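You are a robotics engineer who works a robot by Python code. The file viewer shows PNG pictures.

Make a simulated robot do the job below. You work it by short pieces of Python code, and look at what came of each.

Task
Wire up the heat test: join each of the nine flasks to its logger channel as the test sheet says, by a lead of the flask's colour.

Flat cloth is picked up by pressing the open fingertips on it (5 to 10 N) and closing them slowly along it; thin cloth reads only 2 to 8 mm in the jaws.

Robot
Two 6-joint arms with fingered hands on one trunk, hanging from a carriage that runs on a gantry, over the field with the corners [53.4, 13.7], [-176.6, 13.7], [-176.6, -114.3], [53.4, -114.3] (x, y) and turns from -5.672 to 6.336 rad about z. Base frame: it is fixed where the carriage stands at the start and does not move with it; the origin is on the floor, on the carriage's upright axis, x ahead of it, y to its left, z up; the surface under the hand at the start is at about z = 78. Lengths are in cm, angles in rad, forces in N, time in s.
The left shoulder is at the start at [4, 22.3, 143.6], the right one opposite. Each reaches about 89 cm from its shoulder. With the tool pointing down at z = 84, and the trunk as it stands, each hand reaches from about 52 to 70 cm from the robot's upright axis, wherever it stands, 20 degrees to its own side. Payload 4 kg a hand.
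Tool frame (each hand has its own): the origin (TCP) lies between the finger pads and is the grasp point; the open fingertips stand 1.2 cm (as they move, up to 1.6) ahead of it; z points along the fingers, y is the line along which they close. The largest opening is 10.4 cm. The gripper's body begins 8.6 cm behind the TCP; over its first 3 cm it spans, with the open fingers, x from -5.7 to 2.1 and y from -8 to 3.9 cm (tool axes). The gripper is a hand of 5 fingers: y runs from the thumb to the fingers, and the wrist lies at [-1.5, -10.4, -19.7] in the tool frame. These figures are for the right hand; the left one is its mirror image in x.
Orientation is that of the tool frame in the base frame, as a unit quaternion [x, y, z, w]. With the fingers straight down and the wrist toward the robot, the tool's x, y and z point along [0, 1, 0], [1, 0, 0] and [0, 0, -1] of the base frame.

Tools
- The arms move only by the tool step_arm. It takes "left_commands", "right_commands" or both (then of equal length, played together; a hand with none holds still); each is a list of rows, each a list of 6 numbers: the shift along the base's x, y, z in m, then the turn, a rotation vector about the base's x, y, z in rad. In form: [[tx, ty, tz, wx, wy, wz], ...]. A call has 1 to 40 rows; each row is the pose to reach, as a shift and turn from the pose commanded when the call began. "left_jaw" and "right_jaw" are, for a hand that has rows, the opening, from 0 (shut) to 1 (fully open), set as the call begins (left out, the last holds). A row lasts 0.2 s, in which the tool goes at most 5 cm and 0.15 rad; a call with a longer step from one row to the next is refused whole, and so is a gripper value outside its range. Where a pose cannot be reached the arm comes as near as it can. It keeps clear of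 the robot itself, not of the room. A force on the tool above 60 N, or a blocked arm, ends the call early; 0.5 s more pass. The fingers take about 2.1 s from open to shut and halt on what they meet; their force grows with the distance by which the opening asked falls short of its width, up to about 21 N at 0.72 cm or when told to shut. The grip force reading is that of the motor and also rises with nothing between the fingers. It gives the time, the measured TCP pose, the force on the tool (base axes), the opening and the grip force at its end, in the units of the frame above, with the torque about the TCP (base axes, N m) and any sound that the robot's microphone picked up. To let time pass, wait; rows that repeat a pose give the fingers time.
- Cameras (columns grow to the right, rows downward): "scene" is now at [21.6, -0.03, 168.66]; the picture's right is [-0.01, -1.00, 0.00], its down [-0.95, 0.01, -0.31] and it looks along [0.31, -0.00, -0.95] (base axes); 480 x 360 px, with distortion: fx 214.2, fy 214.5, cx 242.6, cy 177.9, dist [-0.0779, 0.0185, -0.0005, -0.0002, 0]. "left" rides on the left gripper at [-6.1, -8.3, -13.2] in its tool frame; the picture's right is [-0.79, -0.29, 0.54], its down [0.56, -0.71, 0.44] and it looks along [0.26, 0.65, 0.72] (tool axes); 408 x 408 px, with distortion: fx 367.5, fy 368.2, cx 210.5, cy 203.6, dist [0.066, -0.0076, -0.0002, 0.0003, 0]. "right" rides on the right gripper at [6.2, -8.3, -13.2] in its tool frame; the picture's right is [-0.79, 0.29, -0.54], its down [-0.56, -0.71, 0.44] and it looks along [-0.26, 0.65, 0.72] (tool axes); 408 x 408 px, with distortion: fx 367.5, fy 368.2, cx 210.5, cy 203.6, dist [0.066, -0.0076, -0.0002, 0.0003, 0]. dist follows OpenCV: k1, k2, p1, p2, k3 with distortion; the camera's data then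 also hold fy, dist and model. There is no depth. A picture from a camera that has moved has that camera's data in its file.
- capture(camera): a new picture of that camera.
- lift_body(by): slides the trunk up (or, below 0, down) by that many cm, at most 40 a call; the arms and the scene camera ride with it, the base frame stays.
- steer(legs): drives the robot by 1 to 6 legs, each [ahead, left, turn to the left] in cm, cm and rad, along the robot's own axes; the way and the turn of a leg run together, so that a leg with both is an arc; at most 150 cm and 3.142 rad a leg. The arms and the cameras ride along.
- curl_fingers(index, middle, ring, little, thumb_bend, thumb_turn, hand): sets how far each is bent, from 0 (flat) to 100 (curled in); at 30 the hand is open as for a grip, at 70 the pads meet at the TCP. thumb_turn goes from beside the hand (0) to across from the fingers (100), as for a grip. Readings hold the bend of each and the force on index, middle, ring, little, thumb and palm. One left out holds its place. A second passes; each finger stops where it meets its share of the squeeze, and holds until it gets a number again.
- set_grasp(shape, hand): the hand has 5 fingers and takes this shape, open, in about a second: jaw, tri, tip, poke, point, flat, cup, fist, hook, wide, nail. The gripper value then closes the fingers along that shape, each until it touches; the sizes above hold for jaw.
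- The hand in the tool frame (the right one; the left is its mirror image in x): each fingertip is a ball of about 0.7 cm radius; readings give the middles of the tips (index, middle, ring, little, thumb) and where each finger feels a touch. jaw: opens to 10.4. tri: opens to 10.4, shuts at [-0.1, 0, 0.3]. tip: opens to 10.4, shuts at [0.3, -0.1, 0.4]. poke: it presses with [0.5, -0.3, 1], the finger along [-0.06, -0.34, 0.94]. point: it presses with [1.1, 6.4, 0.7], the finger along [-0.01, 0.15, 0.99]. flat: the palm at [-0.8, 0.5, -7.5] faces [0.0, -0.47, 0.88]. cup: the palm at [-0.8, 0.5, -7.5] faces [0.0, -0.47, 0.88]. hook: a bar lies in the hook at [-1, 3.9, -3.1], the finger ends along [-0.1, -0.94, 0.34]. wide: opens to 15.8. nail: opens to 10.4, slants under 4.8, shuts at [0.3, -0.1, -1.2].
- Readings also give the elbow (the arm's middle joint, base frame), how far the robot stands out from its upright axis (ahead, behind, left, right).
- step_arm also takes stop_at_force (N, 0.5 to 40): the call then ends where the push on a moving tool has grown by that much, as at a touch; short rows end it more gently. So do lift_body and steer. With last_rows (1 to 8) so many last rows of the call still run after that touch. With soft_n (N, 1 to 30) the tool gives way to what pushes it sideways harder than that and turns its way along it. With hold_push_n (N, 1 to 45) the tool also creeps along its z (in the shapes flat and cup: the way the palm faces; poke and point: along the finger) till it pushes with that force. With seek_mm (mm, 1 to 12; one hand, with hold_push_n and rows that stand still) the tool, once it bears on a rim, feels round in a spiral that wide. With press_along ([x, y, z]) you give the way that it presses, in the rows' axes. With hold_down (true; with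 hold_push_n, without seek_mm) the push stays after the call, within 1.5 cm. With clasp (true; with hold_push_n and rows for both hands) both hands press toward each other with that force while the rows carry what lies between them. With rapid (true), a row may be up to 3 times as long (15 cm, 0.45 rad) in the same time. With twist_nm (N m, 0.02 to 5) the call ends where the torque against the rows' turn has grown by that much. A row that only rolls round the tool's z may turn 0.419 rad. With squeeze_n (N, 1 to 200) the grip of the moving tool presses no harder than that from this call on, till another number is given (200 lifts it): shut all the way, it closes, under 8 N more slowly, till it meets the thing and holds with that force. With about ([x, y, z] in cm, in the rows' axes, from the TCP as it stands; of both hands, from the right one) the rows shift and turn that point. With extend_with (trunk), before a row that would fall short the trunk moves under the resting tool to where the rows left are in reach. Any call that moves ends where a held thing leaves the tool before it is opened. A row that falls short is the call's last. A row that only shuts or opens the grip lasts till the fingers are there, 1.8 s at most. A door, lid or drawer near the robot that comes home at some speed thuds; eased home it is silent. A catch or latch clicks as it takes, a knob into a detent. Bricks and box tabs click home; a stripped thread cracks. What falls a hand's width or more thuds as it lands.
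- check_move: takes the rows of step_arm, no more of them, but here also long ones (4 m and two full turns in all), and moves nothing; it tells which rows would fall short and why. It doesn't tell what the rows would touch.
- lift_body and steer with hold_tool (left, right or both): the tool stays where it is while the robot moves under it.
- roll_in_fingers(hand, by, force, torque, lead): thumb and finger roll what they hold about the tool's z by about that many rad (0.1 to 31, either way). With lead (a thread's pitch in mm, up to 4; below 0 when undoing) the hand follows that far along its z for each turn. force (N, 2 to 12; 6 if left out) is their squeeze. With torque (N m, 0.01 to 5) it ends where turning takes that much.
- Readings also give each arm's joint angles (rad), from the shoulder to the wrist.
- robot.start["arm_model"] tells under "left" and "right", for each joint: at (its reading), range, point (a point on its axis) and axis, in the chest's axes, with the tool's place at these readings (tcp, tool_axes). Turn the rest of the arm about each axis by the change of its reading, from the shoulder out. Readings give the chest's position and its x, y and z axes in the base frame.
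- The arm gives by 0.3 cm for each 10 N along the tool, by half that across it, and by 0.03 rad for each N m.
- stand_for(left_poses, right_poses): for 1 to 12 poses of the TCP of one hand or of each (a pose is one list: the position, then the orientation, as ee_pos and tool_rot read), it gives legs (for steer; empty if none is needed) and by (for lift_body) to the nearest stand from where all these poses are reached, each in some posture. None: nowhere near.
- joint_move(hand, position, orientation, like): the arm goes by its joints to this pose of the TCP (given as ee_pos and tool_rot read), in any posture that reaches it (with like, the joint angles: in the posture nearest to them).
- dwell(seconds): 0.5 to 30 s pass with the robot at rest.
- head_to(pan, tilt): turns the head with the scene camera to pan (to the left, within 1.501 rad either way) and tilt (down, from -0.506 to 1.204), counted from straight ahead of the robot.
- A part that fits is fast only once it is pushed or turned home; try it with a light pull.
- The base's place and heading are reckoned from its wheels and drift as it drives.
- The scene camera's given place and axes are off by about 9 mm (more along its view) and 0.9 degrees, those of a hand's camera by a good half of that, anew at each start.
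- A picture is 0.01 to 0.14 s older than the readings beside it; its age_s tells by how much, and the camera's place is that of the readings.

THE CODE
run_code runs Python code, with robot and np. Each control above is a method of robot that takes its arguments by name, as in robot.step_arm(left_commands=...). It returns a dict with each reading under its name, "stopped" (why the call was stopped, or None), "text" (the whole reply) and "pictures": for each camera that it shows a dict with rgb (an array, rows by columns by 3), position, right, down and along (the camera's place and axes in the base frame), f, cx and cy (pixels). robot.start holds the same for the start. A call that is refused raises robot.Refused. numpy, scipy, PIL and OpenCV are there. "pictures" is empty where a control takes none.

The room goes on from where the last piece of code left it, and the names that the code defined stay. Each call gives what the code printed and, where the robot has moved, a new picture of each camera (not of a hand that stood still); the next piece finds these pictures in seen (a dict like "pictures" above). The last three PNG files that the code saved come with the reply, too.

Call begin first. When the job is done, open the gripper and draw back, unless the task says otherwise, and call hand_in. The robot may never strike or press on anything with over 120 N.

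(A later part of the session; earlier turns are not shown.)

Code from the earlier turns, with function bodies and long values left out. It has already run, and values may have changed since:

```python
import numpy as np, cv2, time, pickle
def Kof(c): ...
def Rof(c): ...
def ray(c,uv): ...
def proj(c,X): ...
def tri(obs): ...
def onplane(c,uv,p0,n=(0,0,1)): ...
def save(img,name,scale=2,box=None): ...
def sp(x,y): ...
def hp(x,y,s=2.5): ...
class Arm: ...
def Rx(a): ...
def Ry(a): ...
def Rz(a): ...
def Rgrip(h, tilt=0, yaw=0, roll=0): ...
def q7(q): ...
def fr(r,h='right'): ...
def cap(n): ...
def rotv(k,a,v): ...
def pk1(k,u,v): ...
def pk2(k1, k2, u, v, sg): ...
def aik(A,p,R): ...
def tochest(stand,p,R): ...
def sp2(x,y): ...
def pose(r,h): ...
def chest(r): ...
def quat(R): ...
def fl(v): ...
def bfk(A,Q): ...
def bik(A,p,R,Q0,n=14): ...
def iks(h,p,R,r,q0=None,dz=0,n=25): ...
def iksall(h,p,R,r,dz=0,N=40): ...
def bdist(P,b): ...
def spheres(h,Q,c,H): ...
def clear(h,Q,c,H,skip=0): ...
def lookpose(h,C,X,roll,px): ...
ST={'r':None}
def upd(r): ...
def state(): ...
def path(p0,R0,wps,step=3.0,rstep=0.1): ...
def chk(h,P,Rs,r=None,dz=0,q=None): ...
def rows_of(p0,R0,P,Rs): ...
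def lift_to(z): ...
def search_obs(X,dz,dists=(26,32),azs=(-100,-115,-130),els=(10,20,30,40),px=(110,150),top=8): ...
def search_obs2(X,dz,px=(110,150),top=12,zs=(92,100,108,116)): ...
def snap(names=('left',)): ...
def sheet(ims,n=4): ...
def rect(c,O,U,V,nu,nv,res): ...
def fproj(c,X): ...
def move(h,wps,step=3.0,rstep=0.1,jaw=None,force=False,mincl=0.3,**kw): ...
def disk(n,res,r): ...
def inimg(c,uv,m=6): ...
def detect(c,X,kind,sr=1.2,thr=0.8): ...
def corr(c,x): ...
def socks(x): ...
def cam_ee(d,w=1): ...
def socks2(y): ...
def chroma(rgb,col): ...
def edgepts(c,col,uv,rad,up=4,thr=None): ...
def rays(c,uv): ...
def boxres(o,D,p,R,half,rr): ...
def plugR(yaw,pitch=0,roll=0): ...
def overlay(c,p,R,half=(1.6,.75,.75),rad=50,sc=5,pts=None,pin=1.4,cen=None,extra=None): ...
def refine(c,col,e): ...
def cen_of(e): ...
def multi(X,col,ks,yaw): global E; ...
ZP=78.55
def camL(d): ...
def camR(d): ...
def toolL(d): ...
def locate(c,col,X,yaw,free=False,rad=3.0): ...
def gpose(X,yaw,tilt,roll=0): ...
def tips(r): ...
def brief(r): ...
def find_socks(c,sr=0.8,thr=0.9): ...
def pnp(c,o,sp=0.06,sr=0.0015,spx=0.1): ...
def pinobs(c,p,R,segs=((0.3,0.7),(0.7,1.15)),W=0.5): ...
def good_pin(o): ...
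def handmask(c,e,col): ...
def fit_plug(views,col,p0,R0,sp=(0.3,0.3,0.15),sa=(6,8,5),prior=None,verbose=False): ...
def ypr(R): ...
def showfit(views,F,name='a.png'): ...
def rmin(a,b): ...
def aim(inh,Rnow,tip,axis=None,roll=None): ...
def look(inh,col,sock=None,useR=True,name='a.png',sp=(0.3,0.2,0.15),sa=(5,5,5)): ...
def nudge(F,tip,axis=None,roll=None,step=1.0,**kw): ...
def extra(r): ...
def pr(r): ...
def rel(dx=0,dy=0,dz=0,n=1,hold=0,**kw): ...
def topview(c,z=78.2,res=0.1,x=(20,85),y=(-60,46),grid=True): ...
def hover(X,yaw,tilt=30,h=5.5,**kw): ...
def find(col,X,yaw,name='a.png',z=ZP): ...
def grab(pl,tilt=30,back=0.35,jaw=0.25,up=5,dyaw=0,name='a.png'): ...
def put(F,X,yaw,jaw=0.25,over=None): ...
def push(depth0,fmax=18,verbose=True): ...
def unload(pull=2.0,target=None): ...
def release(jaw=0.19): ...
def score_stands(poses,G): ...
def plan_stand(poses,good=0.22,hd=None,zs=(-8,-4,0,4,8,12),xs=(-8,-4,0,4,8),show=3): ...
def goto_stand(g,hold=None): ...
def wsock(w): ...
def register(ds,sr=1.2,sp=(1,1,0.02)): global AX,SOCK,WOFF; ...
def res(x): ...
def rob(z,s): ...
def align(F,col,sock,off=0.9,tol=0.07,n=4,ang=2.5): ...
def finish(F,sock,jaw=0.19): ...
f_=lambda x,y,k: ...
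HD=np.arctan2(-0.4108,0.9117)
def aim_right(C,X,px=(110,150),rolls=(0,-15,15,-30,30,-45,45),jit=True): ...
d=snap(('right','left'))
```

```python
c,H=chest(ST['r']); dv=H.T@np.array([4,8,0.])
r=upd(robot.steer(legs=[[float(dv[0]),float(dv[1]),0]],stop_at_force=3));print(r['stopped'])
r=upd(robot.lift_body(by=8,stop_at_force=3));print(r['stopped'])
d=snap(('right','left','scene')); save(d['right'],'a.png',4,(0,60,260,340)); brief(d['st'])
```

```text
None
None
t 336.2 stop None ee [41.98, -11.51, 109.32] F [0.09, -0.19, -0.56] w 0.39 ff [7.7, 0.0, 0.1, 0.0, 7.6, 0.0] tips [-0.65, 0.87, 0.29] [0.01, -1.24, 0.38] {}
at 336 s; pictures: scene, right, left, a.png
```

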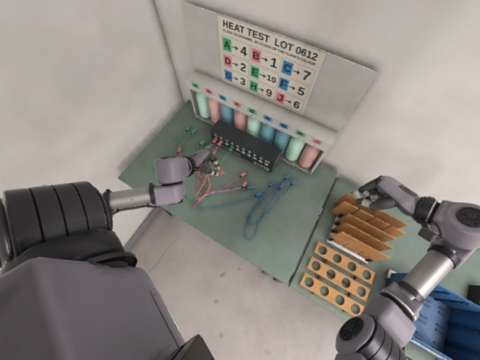

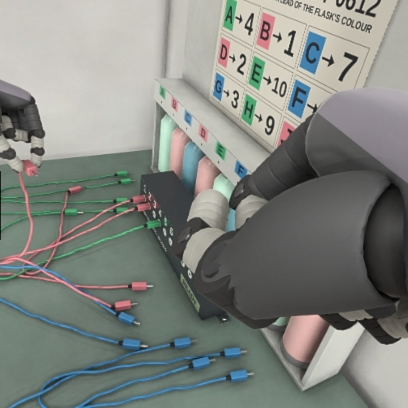

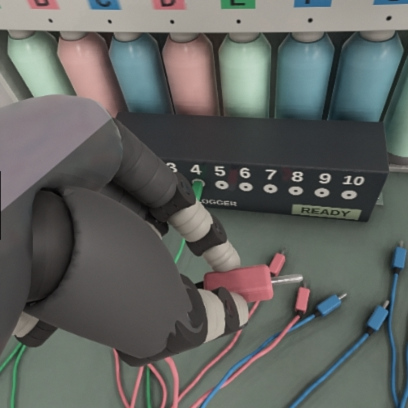

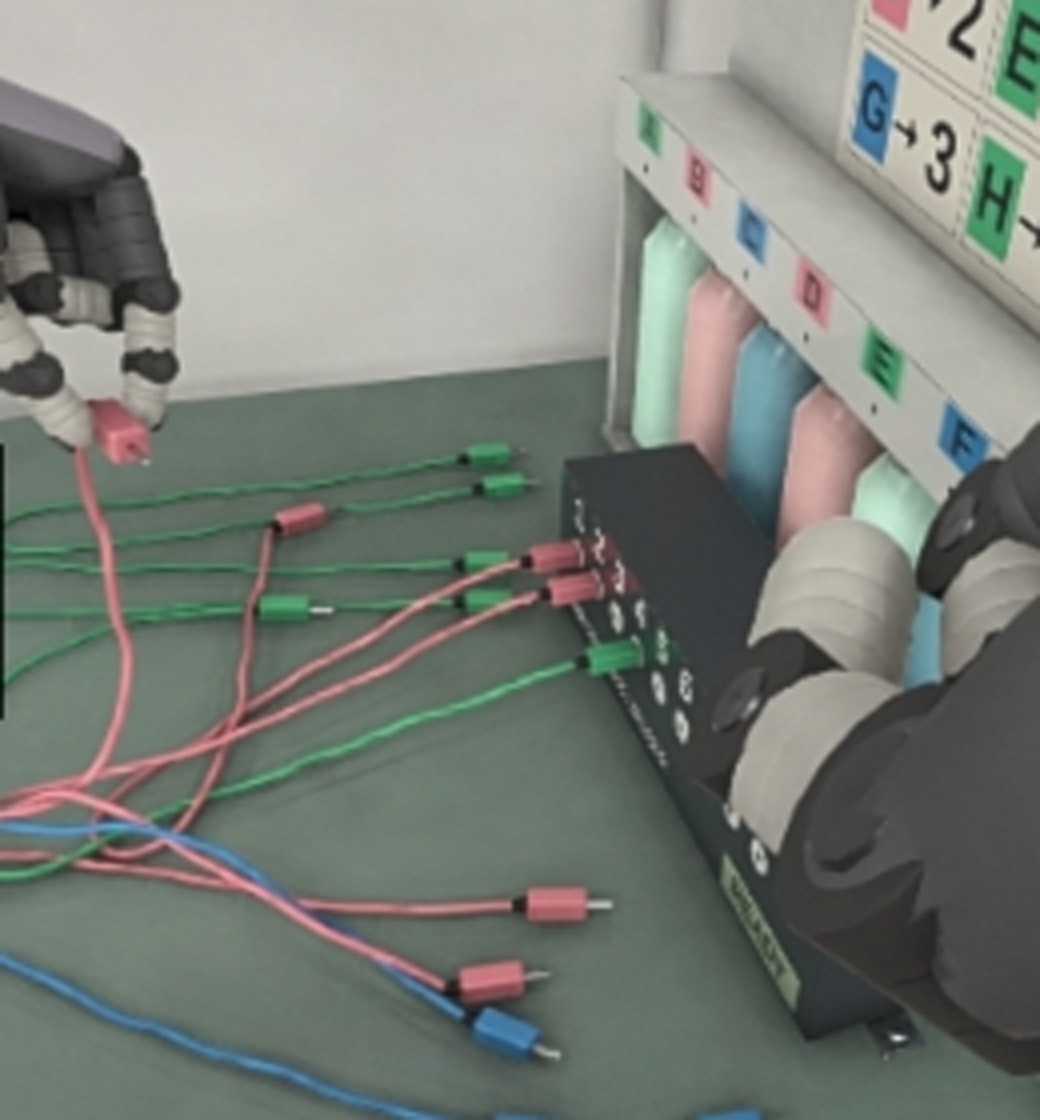

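```python
p,R=pose(ST['r'],'right'); C0=d['right']['position']; print(C0)
RREL=None
try:
    Rn=Rz(14)@R; pn=C0+Rz(14)@(p-C0)+[0,-4,0]
    move('right',(pn,Rn))
except Exception as e: print(e)
d=snap(('right','scene')); save(d['right'],'a.png',5,(0,150,220,350))
```

```text
[ 40.19 -63.74 139.51]
at 338 s; pictures: scene, right, a.png
```

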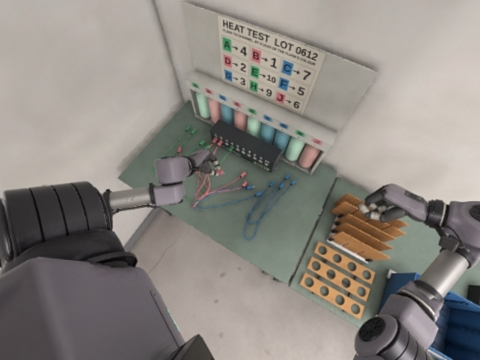

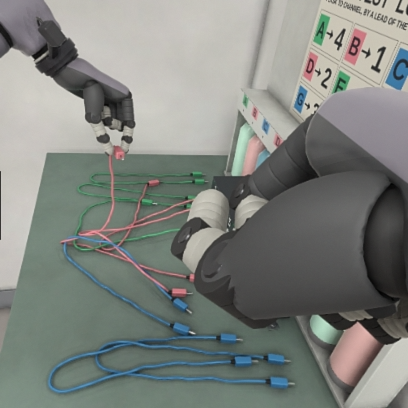

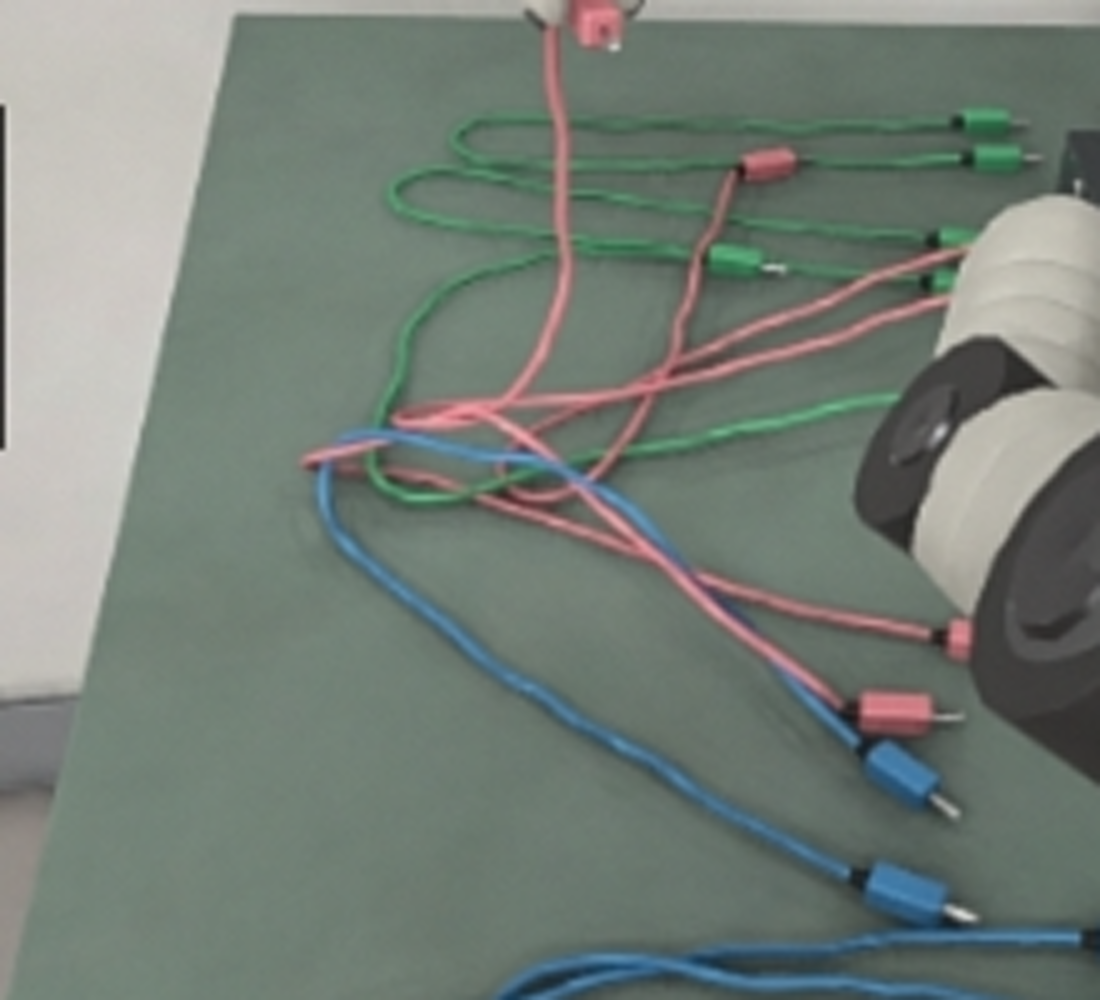

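```python
c,H=chest(ST['r']); dv=H.T@np.array([10,9,0.])
r=upd(robot.steer(legs=[[float(dv[0]),float(dv[1]),0]],stop_at_force=3));print(r['stopped'])
r=upd(robot.lift_body(by=5,stop_at_force=3));print(r['stopped'])
d=snap(('right','left')); save(d['right'],'a.png',4,(0,150,250,400)); brief(d['st'])
```

```text
None
None
t 345.6 stop None ee [51.91, -2.7, 114.38] F [-0.23, 0.27, -0.23] w 0.39 ff [7.5, 0.0, 0.0, 0.1, 7.6, 0.1] tips [-0.65, 0.87, 0.29] [0.01, -1.24, 0.38] {}
at 346 s; pictures: scene, right, left, a.png
```

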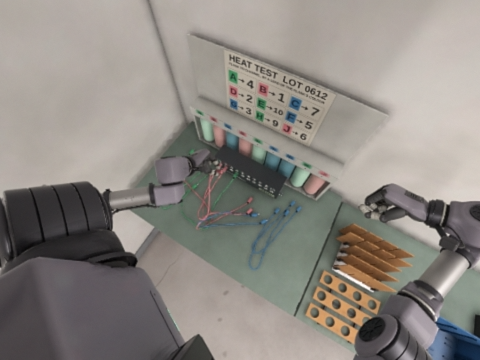

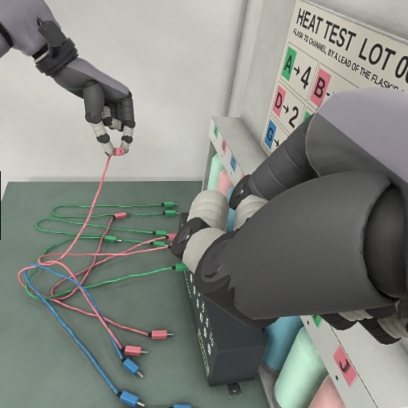

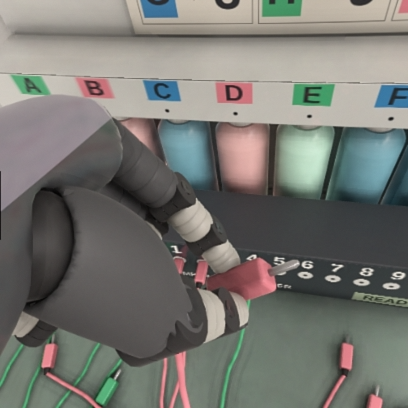

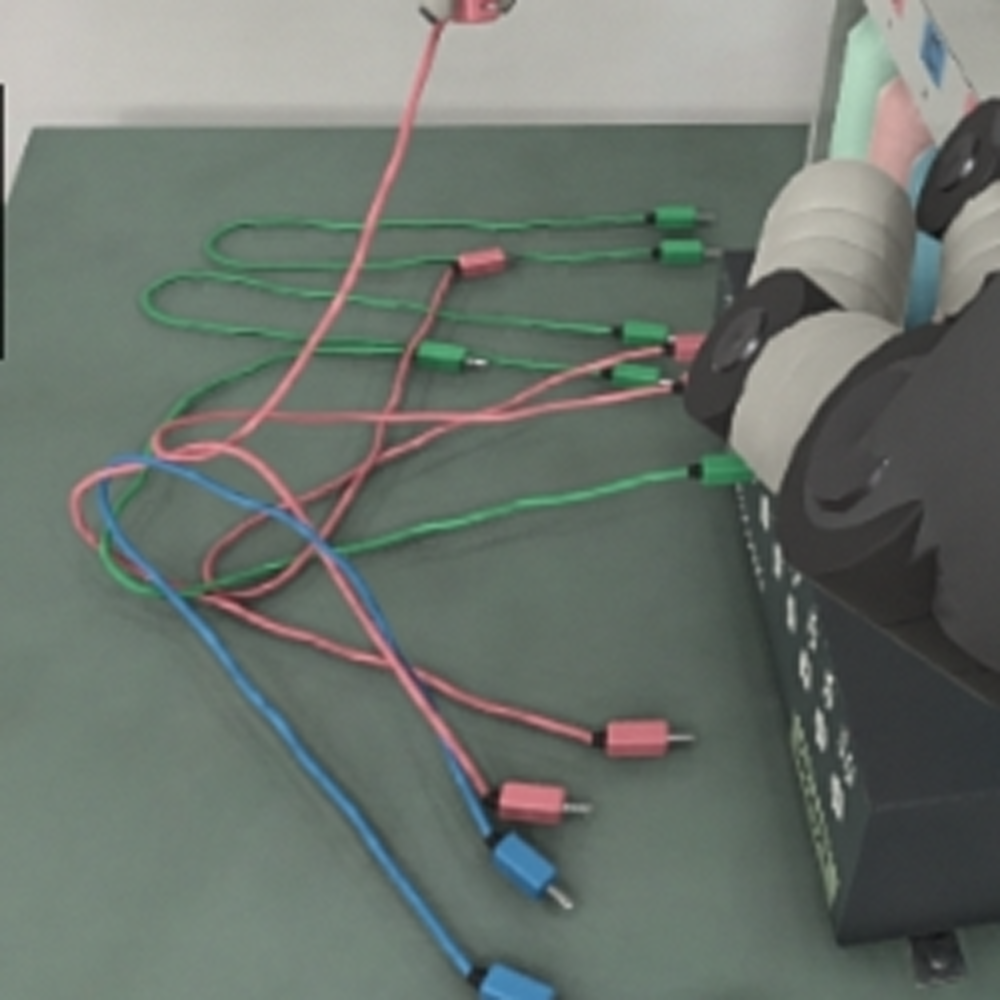

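```python
r=upd(robot.lift_body(by=-10))
c,H=chest(ST['r']); dv=H.T@np.array([-6,-8,0.])
r=upd(robot.steer(legs=[[float(dv[0]),float(dv[1]),0]]));print(r['stopped'],r['left_ee_pos'],r['chest position'])
move('left',gpose((52,-9,102),-40,28),step=1.5)
r=lift_to(136)
move('left',gpose((55,-7.5,85),-10,28),step=1.5)
d=snap(('right','left','scene')); save(d['right'],'a.png',4,(0,80,250,330)); brief(d['st'])
```

```text
None [45.91, -10.62, 104.33] [-0.06, -32.99, 149.91]
t 358.4 stop None ee [54.58, -7.62, 85.27] F [0.39, 0.04, -0.14] w 0.45 ff [8.1, 0.1, 0.0, 0.1, 8.2, 0.0] tips [-0.54, 0.75, 0.35] [0.03, -1.34, 0.4] {}
at 358 s; pictures: scene, right, left, a.png
```

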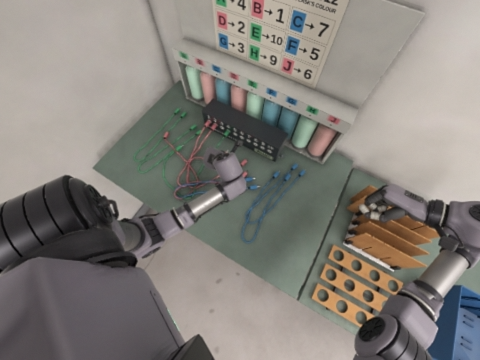

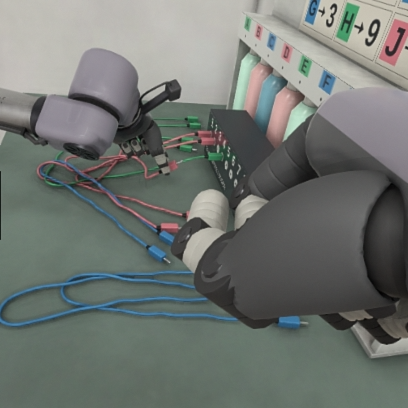

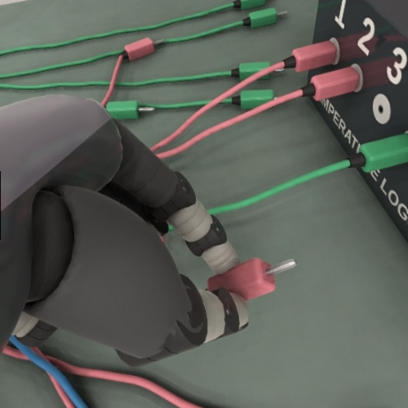

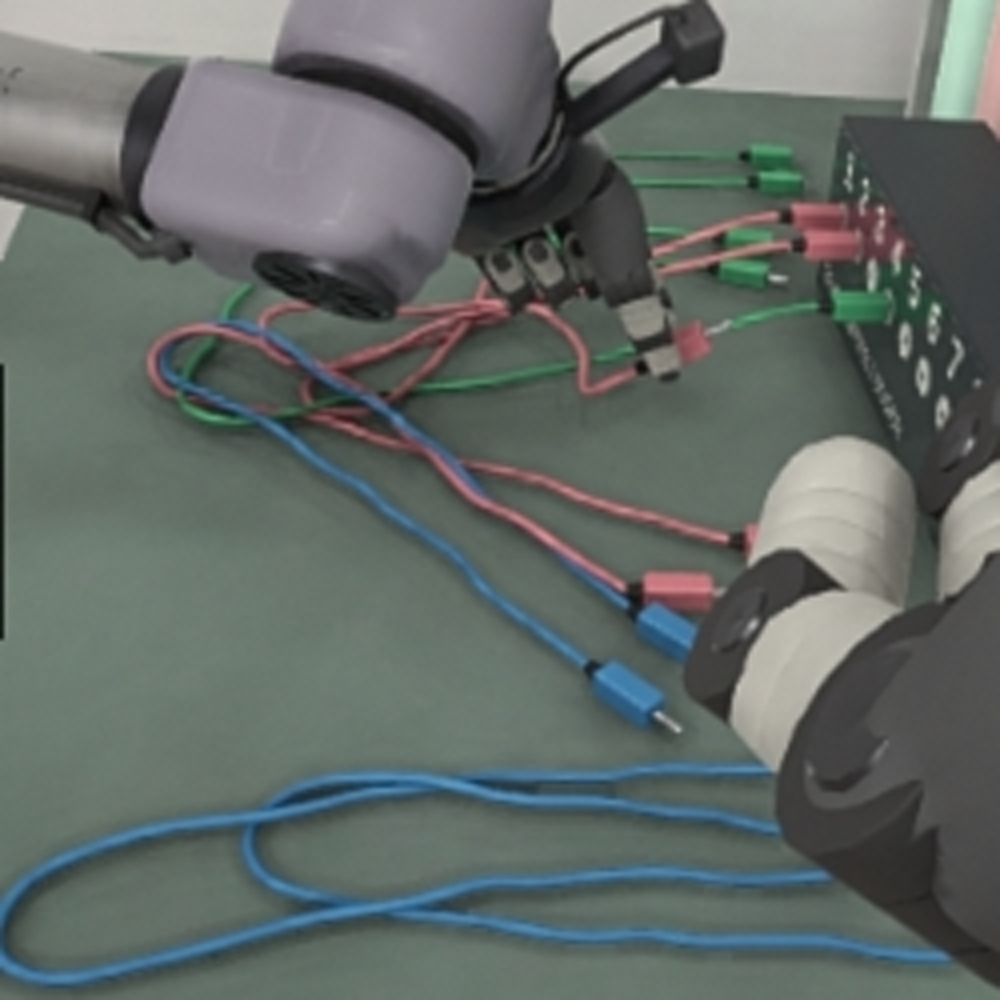

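```python
move('left',gpose((58.5,-7.8,82),-5,8),step=1.0)
r=move('left',gpose((58.5,-7.8,78.75),-5,8),step=0.25,stop_at_force=2.5,mincl=-1.5); print(tips(r))
rel(hold=5,left_jaw=0.22); rel(0,0,6,n=6)
move('left',gpose((52,-6,92),-20,20),step=1.5)
move('left',gpose((40,-8,91),-50,25),step=1.5) if False else None
move('left',gpose((60,14,94),0,25),step=2)
d=snap(('right','left','scene')); save(d['right'],'a.png',4,(0,100,250,330)); save(topview(d['scene'],x=(20,75),y=(-45,25),res=0.07),'b.png',1)
```

```text
STOPPED stopped in row 13 (left hand): the force on the tool changed by as much as was asked; the commanded pose now lies on the row's line, as far along as the tool got
[[59.103 -7.043 79.061]
 [58.873 -9.245 79.059]]
at 373 s; pictures: scene, left, a.png, b.png
```

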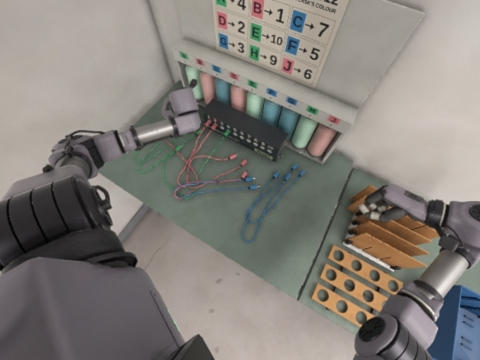

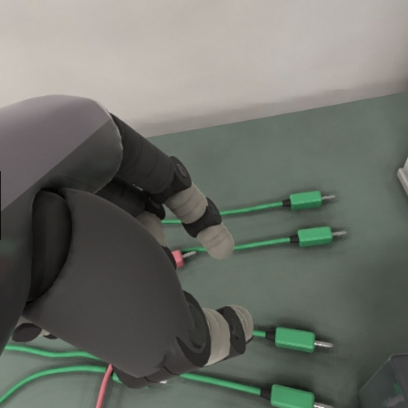

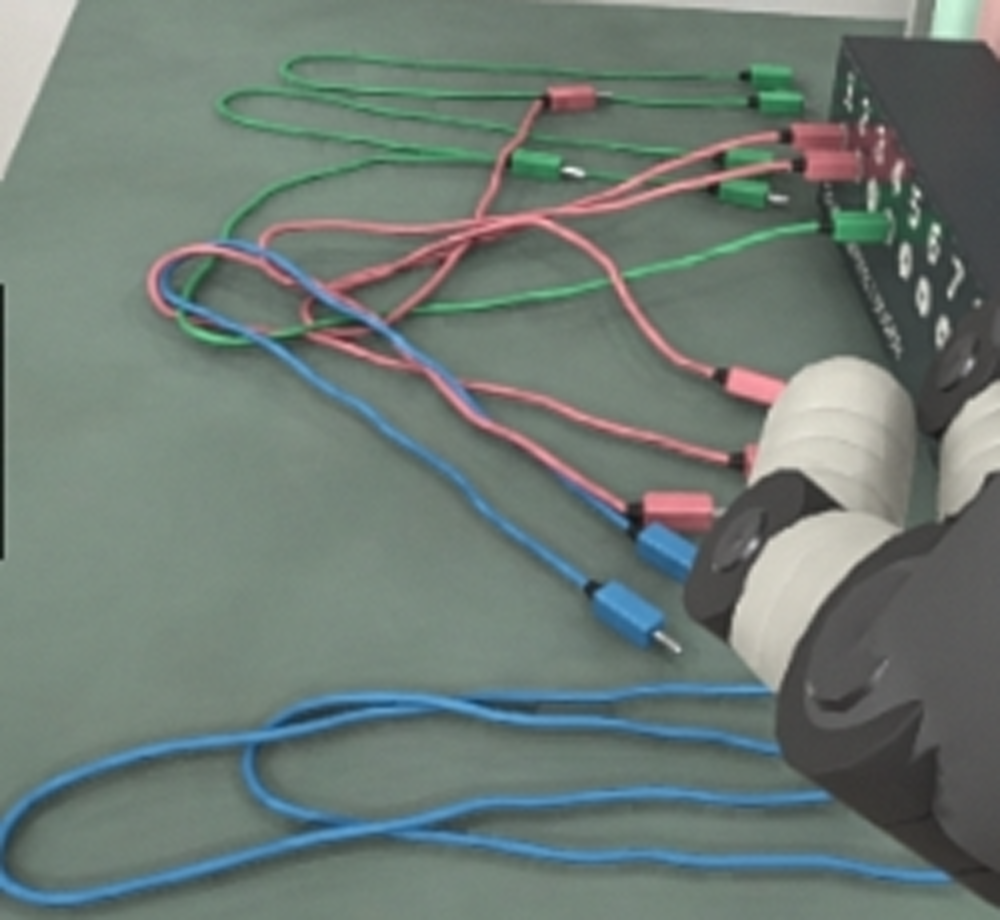

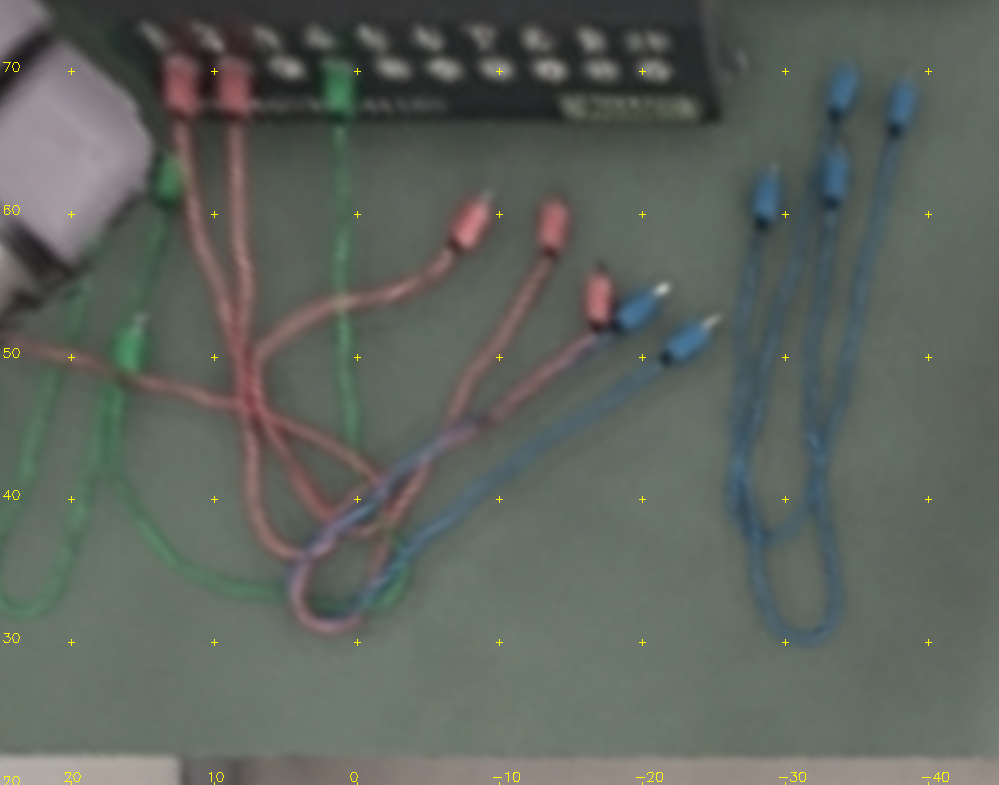

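```python
views=[gpose((31,0,90),0,28),gpose((35,8,91),-45,25),gpose((41,2,91),0,28)]
g=plan_stand(views+[gpose((59,-14,79),0,30)],xs=(-30,-24,-18,-12),zs=(-4,0,4))
move('left',gpose((58,3,96),0,28),step=2)
goto_stand(g)
ims=[]
for v in views:
    try: move('left',v,step=2); d=snap(('left',)); ims.append(d['left']['rgb'][40:408,140:408])
    except Exception as e: print(e)
save(np.hstack(ims),'a.png',2.2)
```

```text
here [ 0.24 -9.    0.28  0.2 ]
[ -8.   -26.   138.    -0.42] [0.14 0.15 0.29 0.01]
[ -8.   -22.   134.    -0.42] [-0.04  0.21  0.2   0.09]
[ -8.   -18.   134.    -0.42] [-0.2   0.19  0.1  -0.03]
stand [-8.07, -25.84, 137.68] -0.418 hand [49.67, 9.8, 97.96]
at 385 s; pictures: scene, right, left, a.png
```

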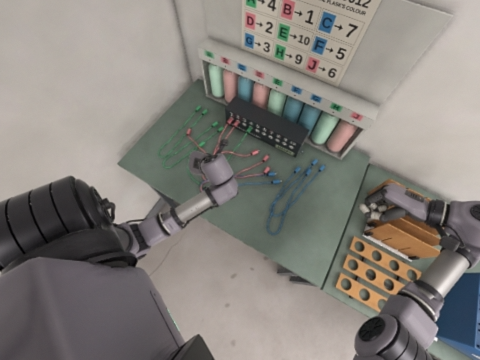

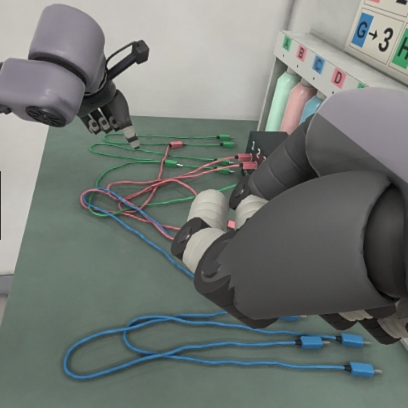

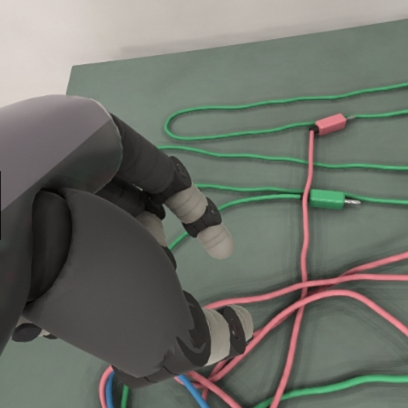

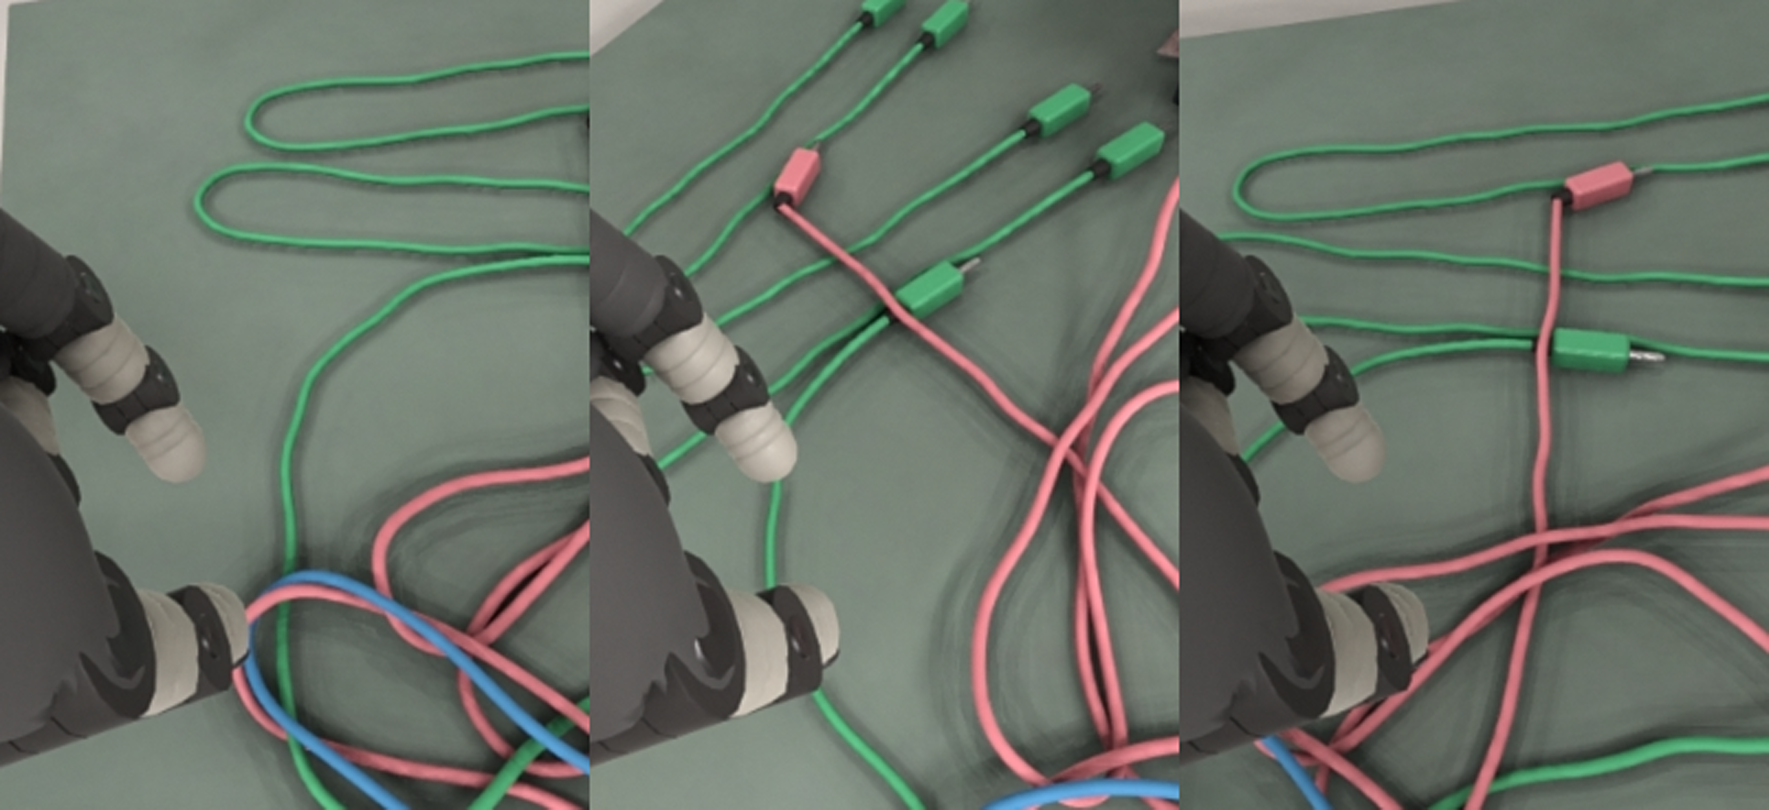

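```python
g=plan_stand([gpose((50.7,-23.5,79),-50,30),gpose((54,-17.5,79),0,30),gpose((50,-19,85),0,30),gpose((57,-32,88),-30,30),gpose((60,-43,79),-20,30),gpose((60,-49,79),-20,30),gpose((60,-49,85),-20,30)],xs=(-12,-8,-4,0,4),zs=(-4,0,4))
move('left',gpose((50,4,93),0,28),step=2)
goto_stand(g)
move('left',gpose((54,-16,92),-5,45)); d1=snap(('left','right'))
register([d1])
hover((52,-22),-35,h=8)
d=snap(('left',)); save(topview(camL(d),z=78.6,x=(42,66),y=(-36,-6),res=0.04),'a.png',1)
```

```text
here [ 0.04  0.06 -0.03 -0.11 -9.   -9.   -9.  ]
[ -8.   -62.   130.    -0.42] [0.24 0.52 0.4  0.62 0.32 0.21 0.21]
[ -8.   -62.   134.    -0.42] [0.16 0.51 0.44 0.68 0.31 0.21 0.21]
[ -8.   -58.   138.    -0.42] [0.14 0.47 0.48 0.53 0.24 0.15 0.14]
stand [-7.75, -61.62, 130.03] -0.423 hand [49.84, -31.6, 85.67]
Traceback (most recent call last):
  File "code77", line 5, in <module>
    move('left',gpose((54,-16,92),-5,45)); d1=snap(('left','right'))
    ~~~~^^^^^^^^^^^^^^^^^^^^^^^^^^^^^^^^^
RuntimeError: path check: margin [ 0.3   0.35  0.42  0.32  0.16 -0.09] clear [ 9.   9.7 10.5 11.2 12.  12.7] other [33.4 36.3 39.4 42.6 46.2 50.2]
at 391 s; pictures: scene, right, left
```

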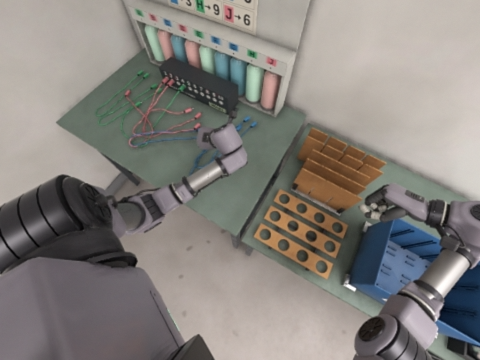

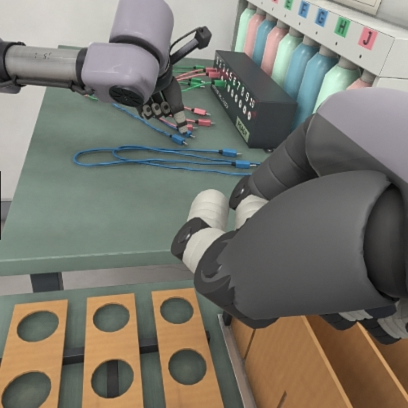

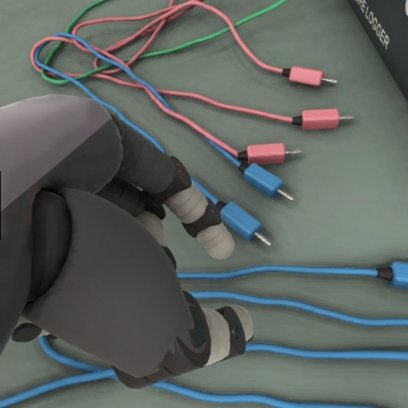

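```python
src=open('lib14.py').read().replace("    kw={'hold_tool':hold} if hold else {}\n","""    kw={'hold_tool':hold} if hold else {}
    if not hold:
        for h in ('left','right'):
            q=np.array(r[h+'_joint angles'])[IDX]
            for t in np.linspace(0,1,6):
                cc=c+t*(np.array(g[:3])-c); cc[2]=max(c[2],g[2]) if t<1 else g[2]
                if clear(h,q,cc,Rz(np.degrees(h0+t*(g[3]-h0))))[0]<4: raise RuntimeError('drive too close for '+h)
""")
open('lib14.py','w').write(src); exec(src)
d1=snap(('left','right')); c=camL(d1)
for n,col,uv,yaw in (('b2','b',(240,220),-45),('b1','b',(263,180),-45),('r6','r',(266,153),0),('r5','r',(320,119),0),('r4','r',(306,76),-20)):
    X=onplane(c,uv,ZP); q=locate(c,col,X,yaw,rad=2.4); print(n,q['p'],round(q['yaw']),round(q['inl'],2))
    if n=='b2': pl=q
move('left',gpose((57,-22,90),0,35)); d2=snap(('left','right'))
register([d1,d2])
hover(pl['p'],pl['yaw']+10)
pl=find('b',pl['p'],pl['yaw'],name='b.png')
F=grab(pl,jaw=0.22,up=6,back=0.5)
```

```text
b2 [ 51.767 -23.994  78.55 ] -51 0.88
b1 [ 53.948 -20.531  78.55 ] -50 0.85
r6 [ 54.632 -17.861  78.55 ] -4 0.92
r5 [ 59.751 -14.664  78.55 ] -7 0.91
r4 [59.919 -8.565 78.55 ] -18 0.43
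registered [ 0.018 -0.007  0.   ] sd [0.049 0.041 0.001] n [10, 6, 10] max res 1.1
plug [ 51.63 -24.08  78.55] -51.3 inliers 0.96
STOPPED stopped in row 13 (left hand): the force on the tool changed by as much as was asked; the commanded pose now lies on the row's line, as far along as the tool got
tips z [79.02 79.06]
t 403.4 stop None ee [51.07, -23.54, 79.03] F [-0.38, -0.79, 3.42] w 0.44 ff [14.8, 0.0, 0.0, 0.0, 18.3, 0.0] tips [-0.53, 0.71, 0.32] [0.07, -1.31, 0.32] {}
on table [ 51.35 -24.21  78.54] [-58.   -0.4   2.7] in hand [-0.269 -0.361  0.844] [-0.799 -0.324  0.506]
t 406.3 stop None ee [51.08, -23.38, 85.07] F [-0.1, 0.1, 0.0] w 0.38 ff [7.7, 0.1, 0.0, 0.1, 7.8, 0.0] tips [-0.6, 0.78, 0.47] [-0.01, -1.45, 0.23] {}
Traceback (most recent call last):
  File "code78", line 19, in <module>
    F=grab(pl,jaw=0.22,up=6,back=0.5)
RuntimeError: lost
at 406 s; pictures: scene, left, b.png
```

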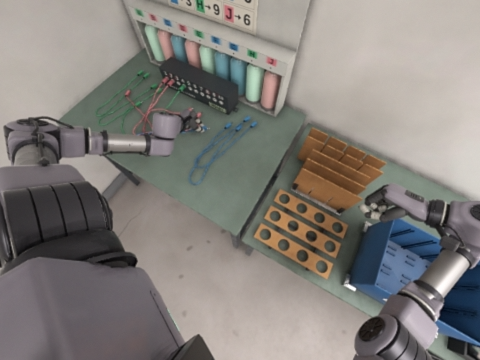

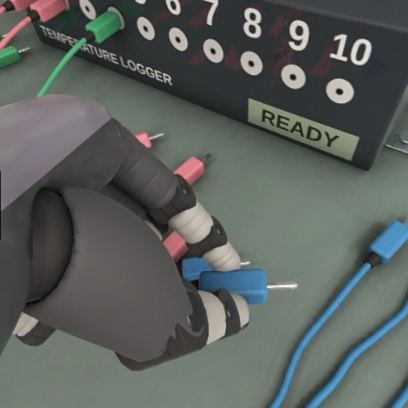

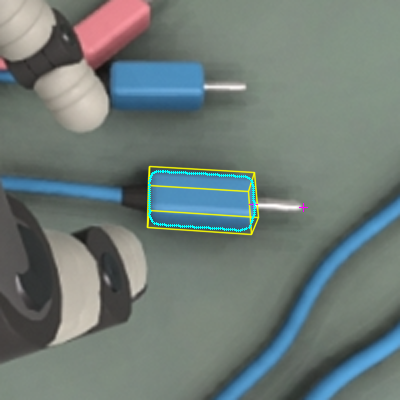

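```python
src=open('lib13.py').read().replace("if r['left_width']<0.4: raise RuntimeError('lost')","if r['left_fingertips'][0][1]-r['left_fingertips'][4][1]<1.8: raise RuntimeError('lost')")
open('lib13.py','w').write(src); exec(src)
inh=(np.array([-0.27,-0.3,0.84]),np.array(F['inh'][1]))
F=look(inh,'b',useR=False,name=None,sa=(5,5,8))
move('left',[gpose((55,-34,84.5),-45,30),gpose((58,-42,84),-35,30)],step=1.5)
F=look(F['inh'],'b',useR=False,name=None)
d=snap(('left','right','scene')); save(topview(d['scene'],x=(20,75),y=(-58,25),res=0.08),'b.png',1)
```

```text
plug from pinch [ 0.28  0.03 -0.48]
socks L 6 0.02 [ 0.02 -0.01 -0.01] R 10 0.06 | change [ 0.09  0.01 -0.03  1.43  1.21 -2.28] ypr [-55.5   1.8   4.6] sd [0.01 0.06 0.15] pins [[0.01, 0.0]] ff 7.7 7.6 F [-0.26, -0.19, -0.21]
   plug from pinch [ 0.26  0.05 -0.5 ]
socks L 1 0.01 [ 0.03 -0.06 -0.02] R 10 0.05 | change [-0.02  0.02 -0.02  0.05 -0.13 -0.1 ] ypr [-39.1   1.8   4.4] sd [0.01 0.05 0.14] pins [[0.01, -0.01]] ff 7.6 7.5 F [-0.43, 0.08, -0.52]
at 411 s; pictures: scene, left, b.png
```

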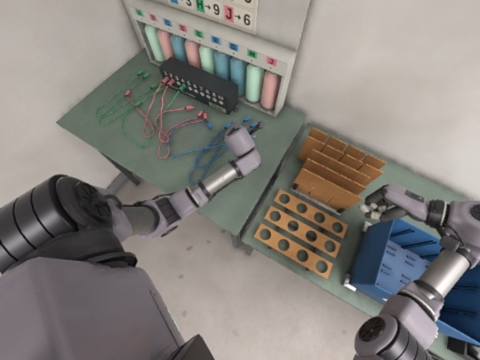

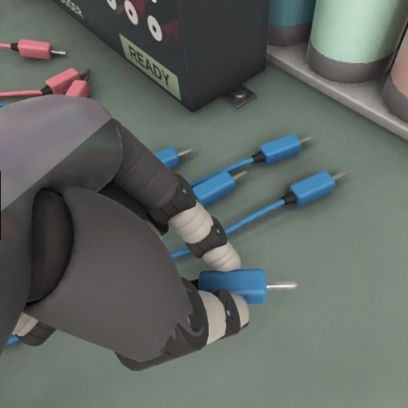

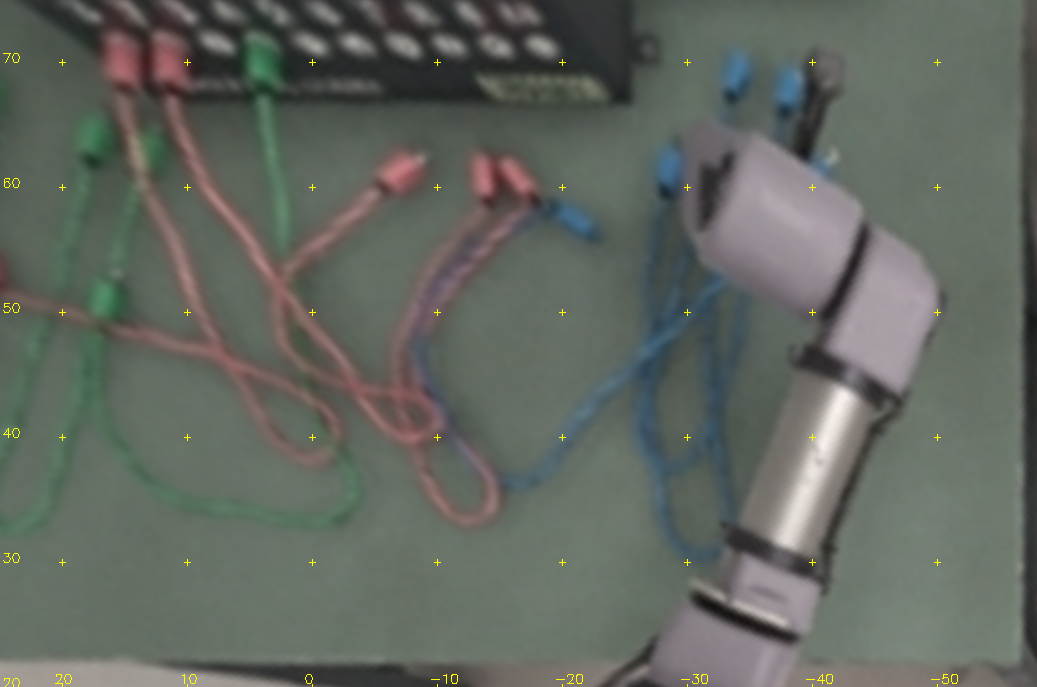

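```python
put(F,(58.5,-43),-36,jaw=0.22)
rel(0,0,6,n=4)
views=[gpose((36,-9,88),0,28),gpose((38,-3,88),-45,25),gpose((45,-11,88),0,28),gpose((54,-16,87),0,30)]
g=plan_stand(views,xs=(-24,-18,-12),zs=(-4,0,4))
```

```text
tips z [79.221 79.189]
here [-9.   -9.   -9.    0.42]
[-14.   -42.   138.    -0.42] [0.39 0.33 0.43 0.4 ]
[-14.   -38.   138.    -0.42] [0.37 0.49 0.4  0.32]
[ -8.   -38.   138.    -0.42] [0.33 0.32 0.36 0.29]
at 419 s; pictures: scene, left
```

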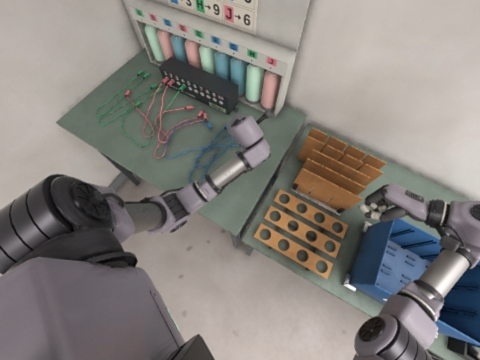

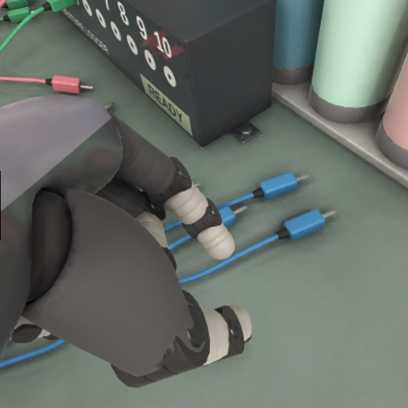

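```python
move('left',gpose((55,-35,91),-10,28),step=2)
goto_stand(np.r_[-14,-42,138,HD])
ims=[]
for v in views:
    try: move('left',v,step=2); d=snap(('left',)); ims.append(d['left']['rgb'][100:408,170:408])
    except Exception as e: print(e)
save(sheet(ims,2),'a.png',2.6)
```

```text
stand [-13.99, -41.82, 137.6] -0.42 hand [48.25, -14.98, 99.21]
at 434 s; pictures: scene, right, left, a.png
```

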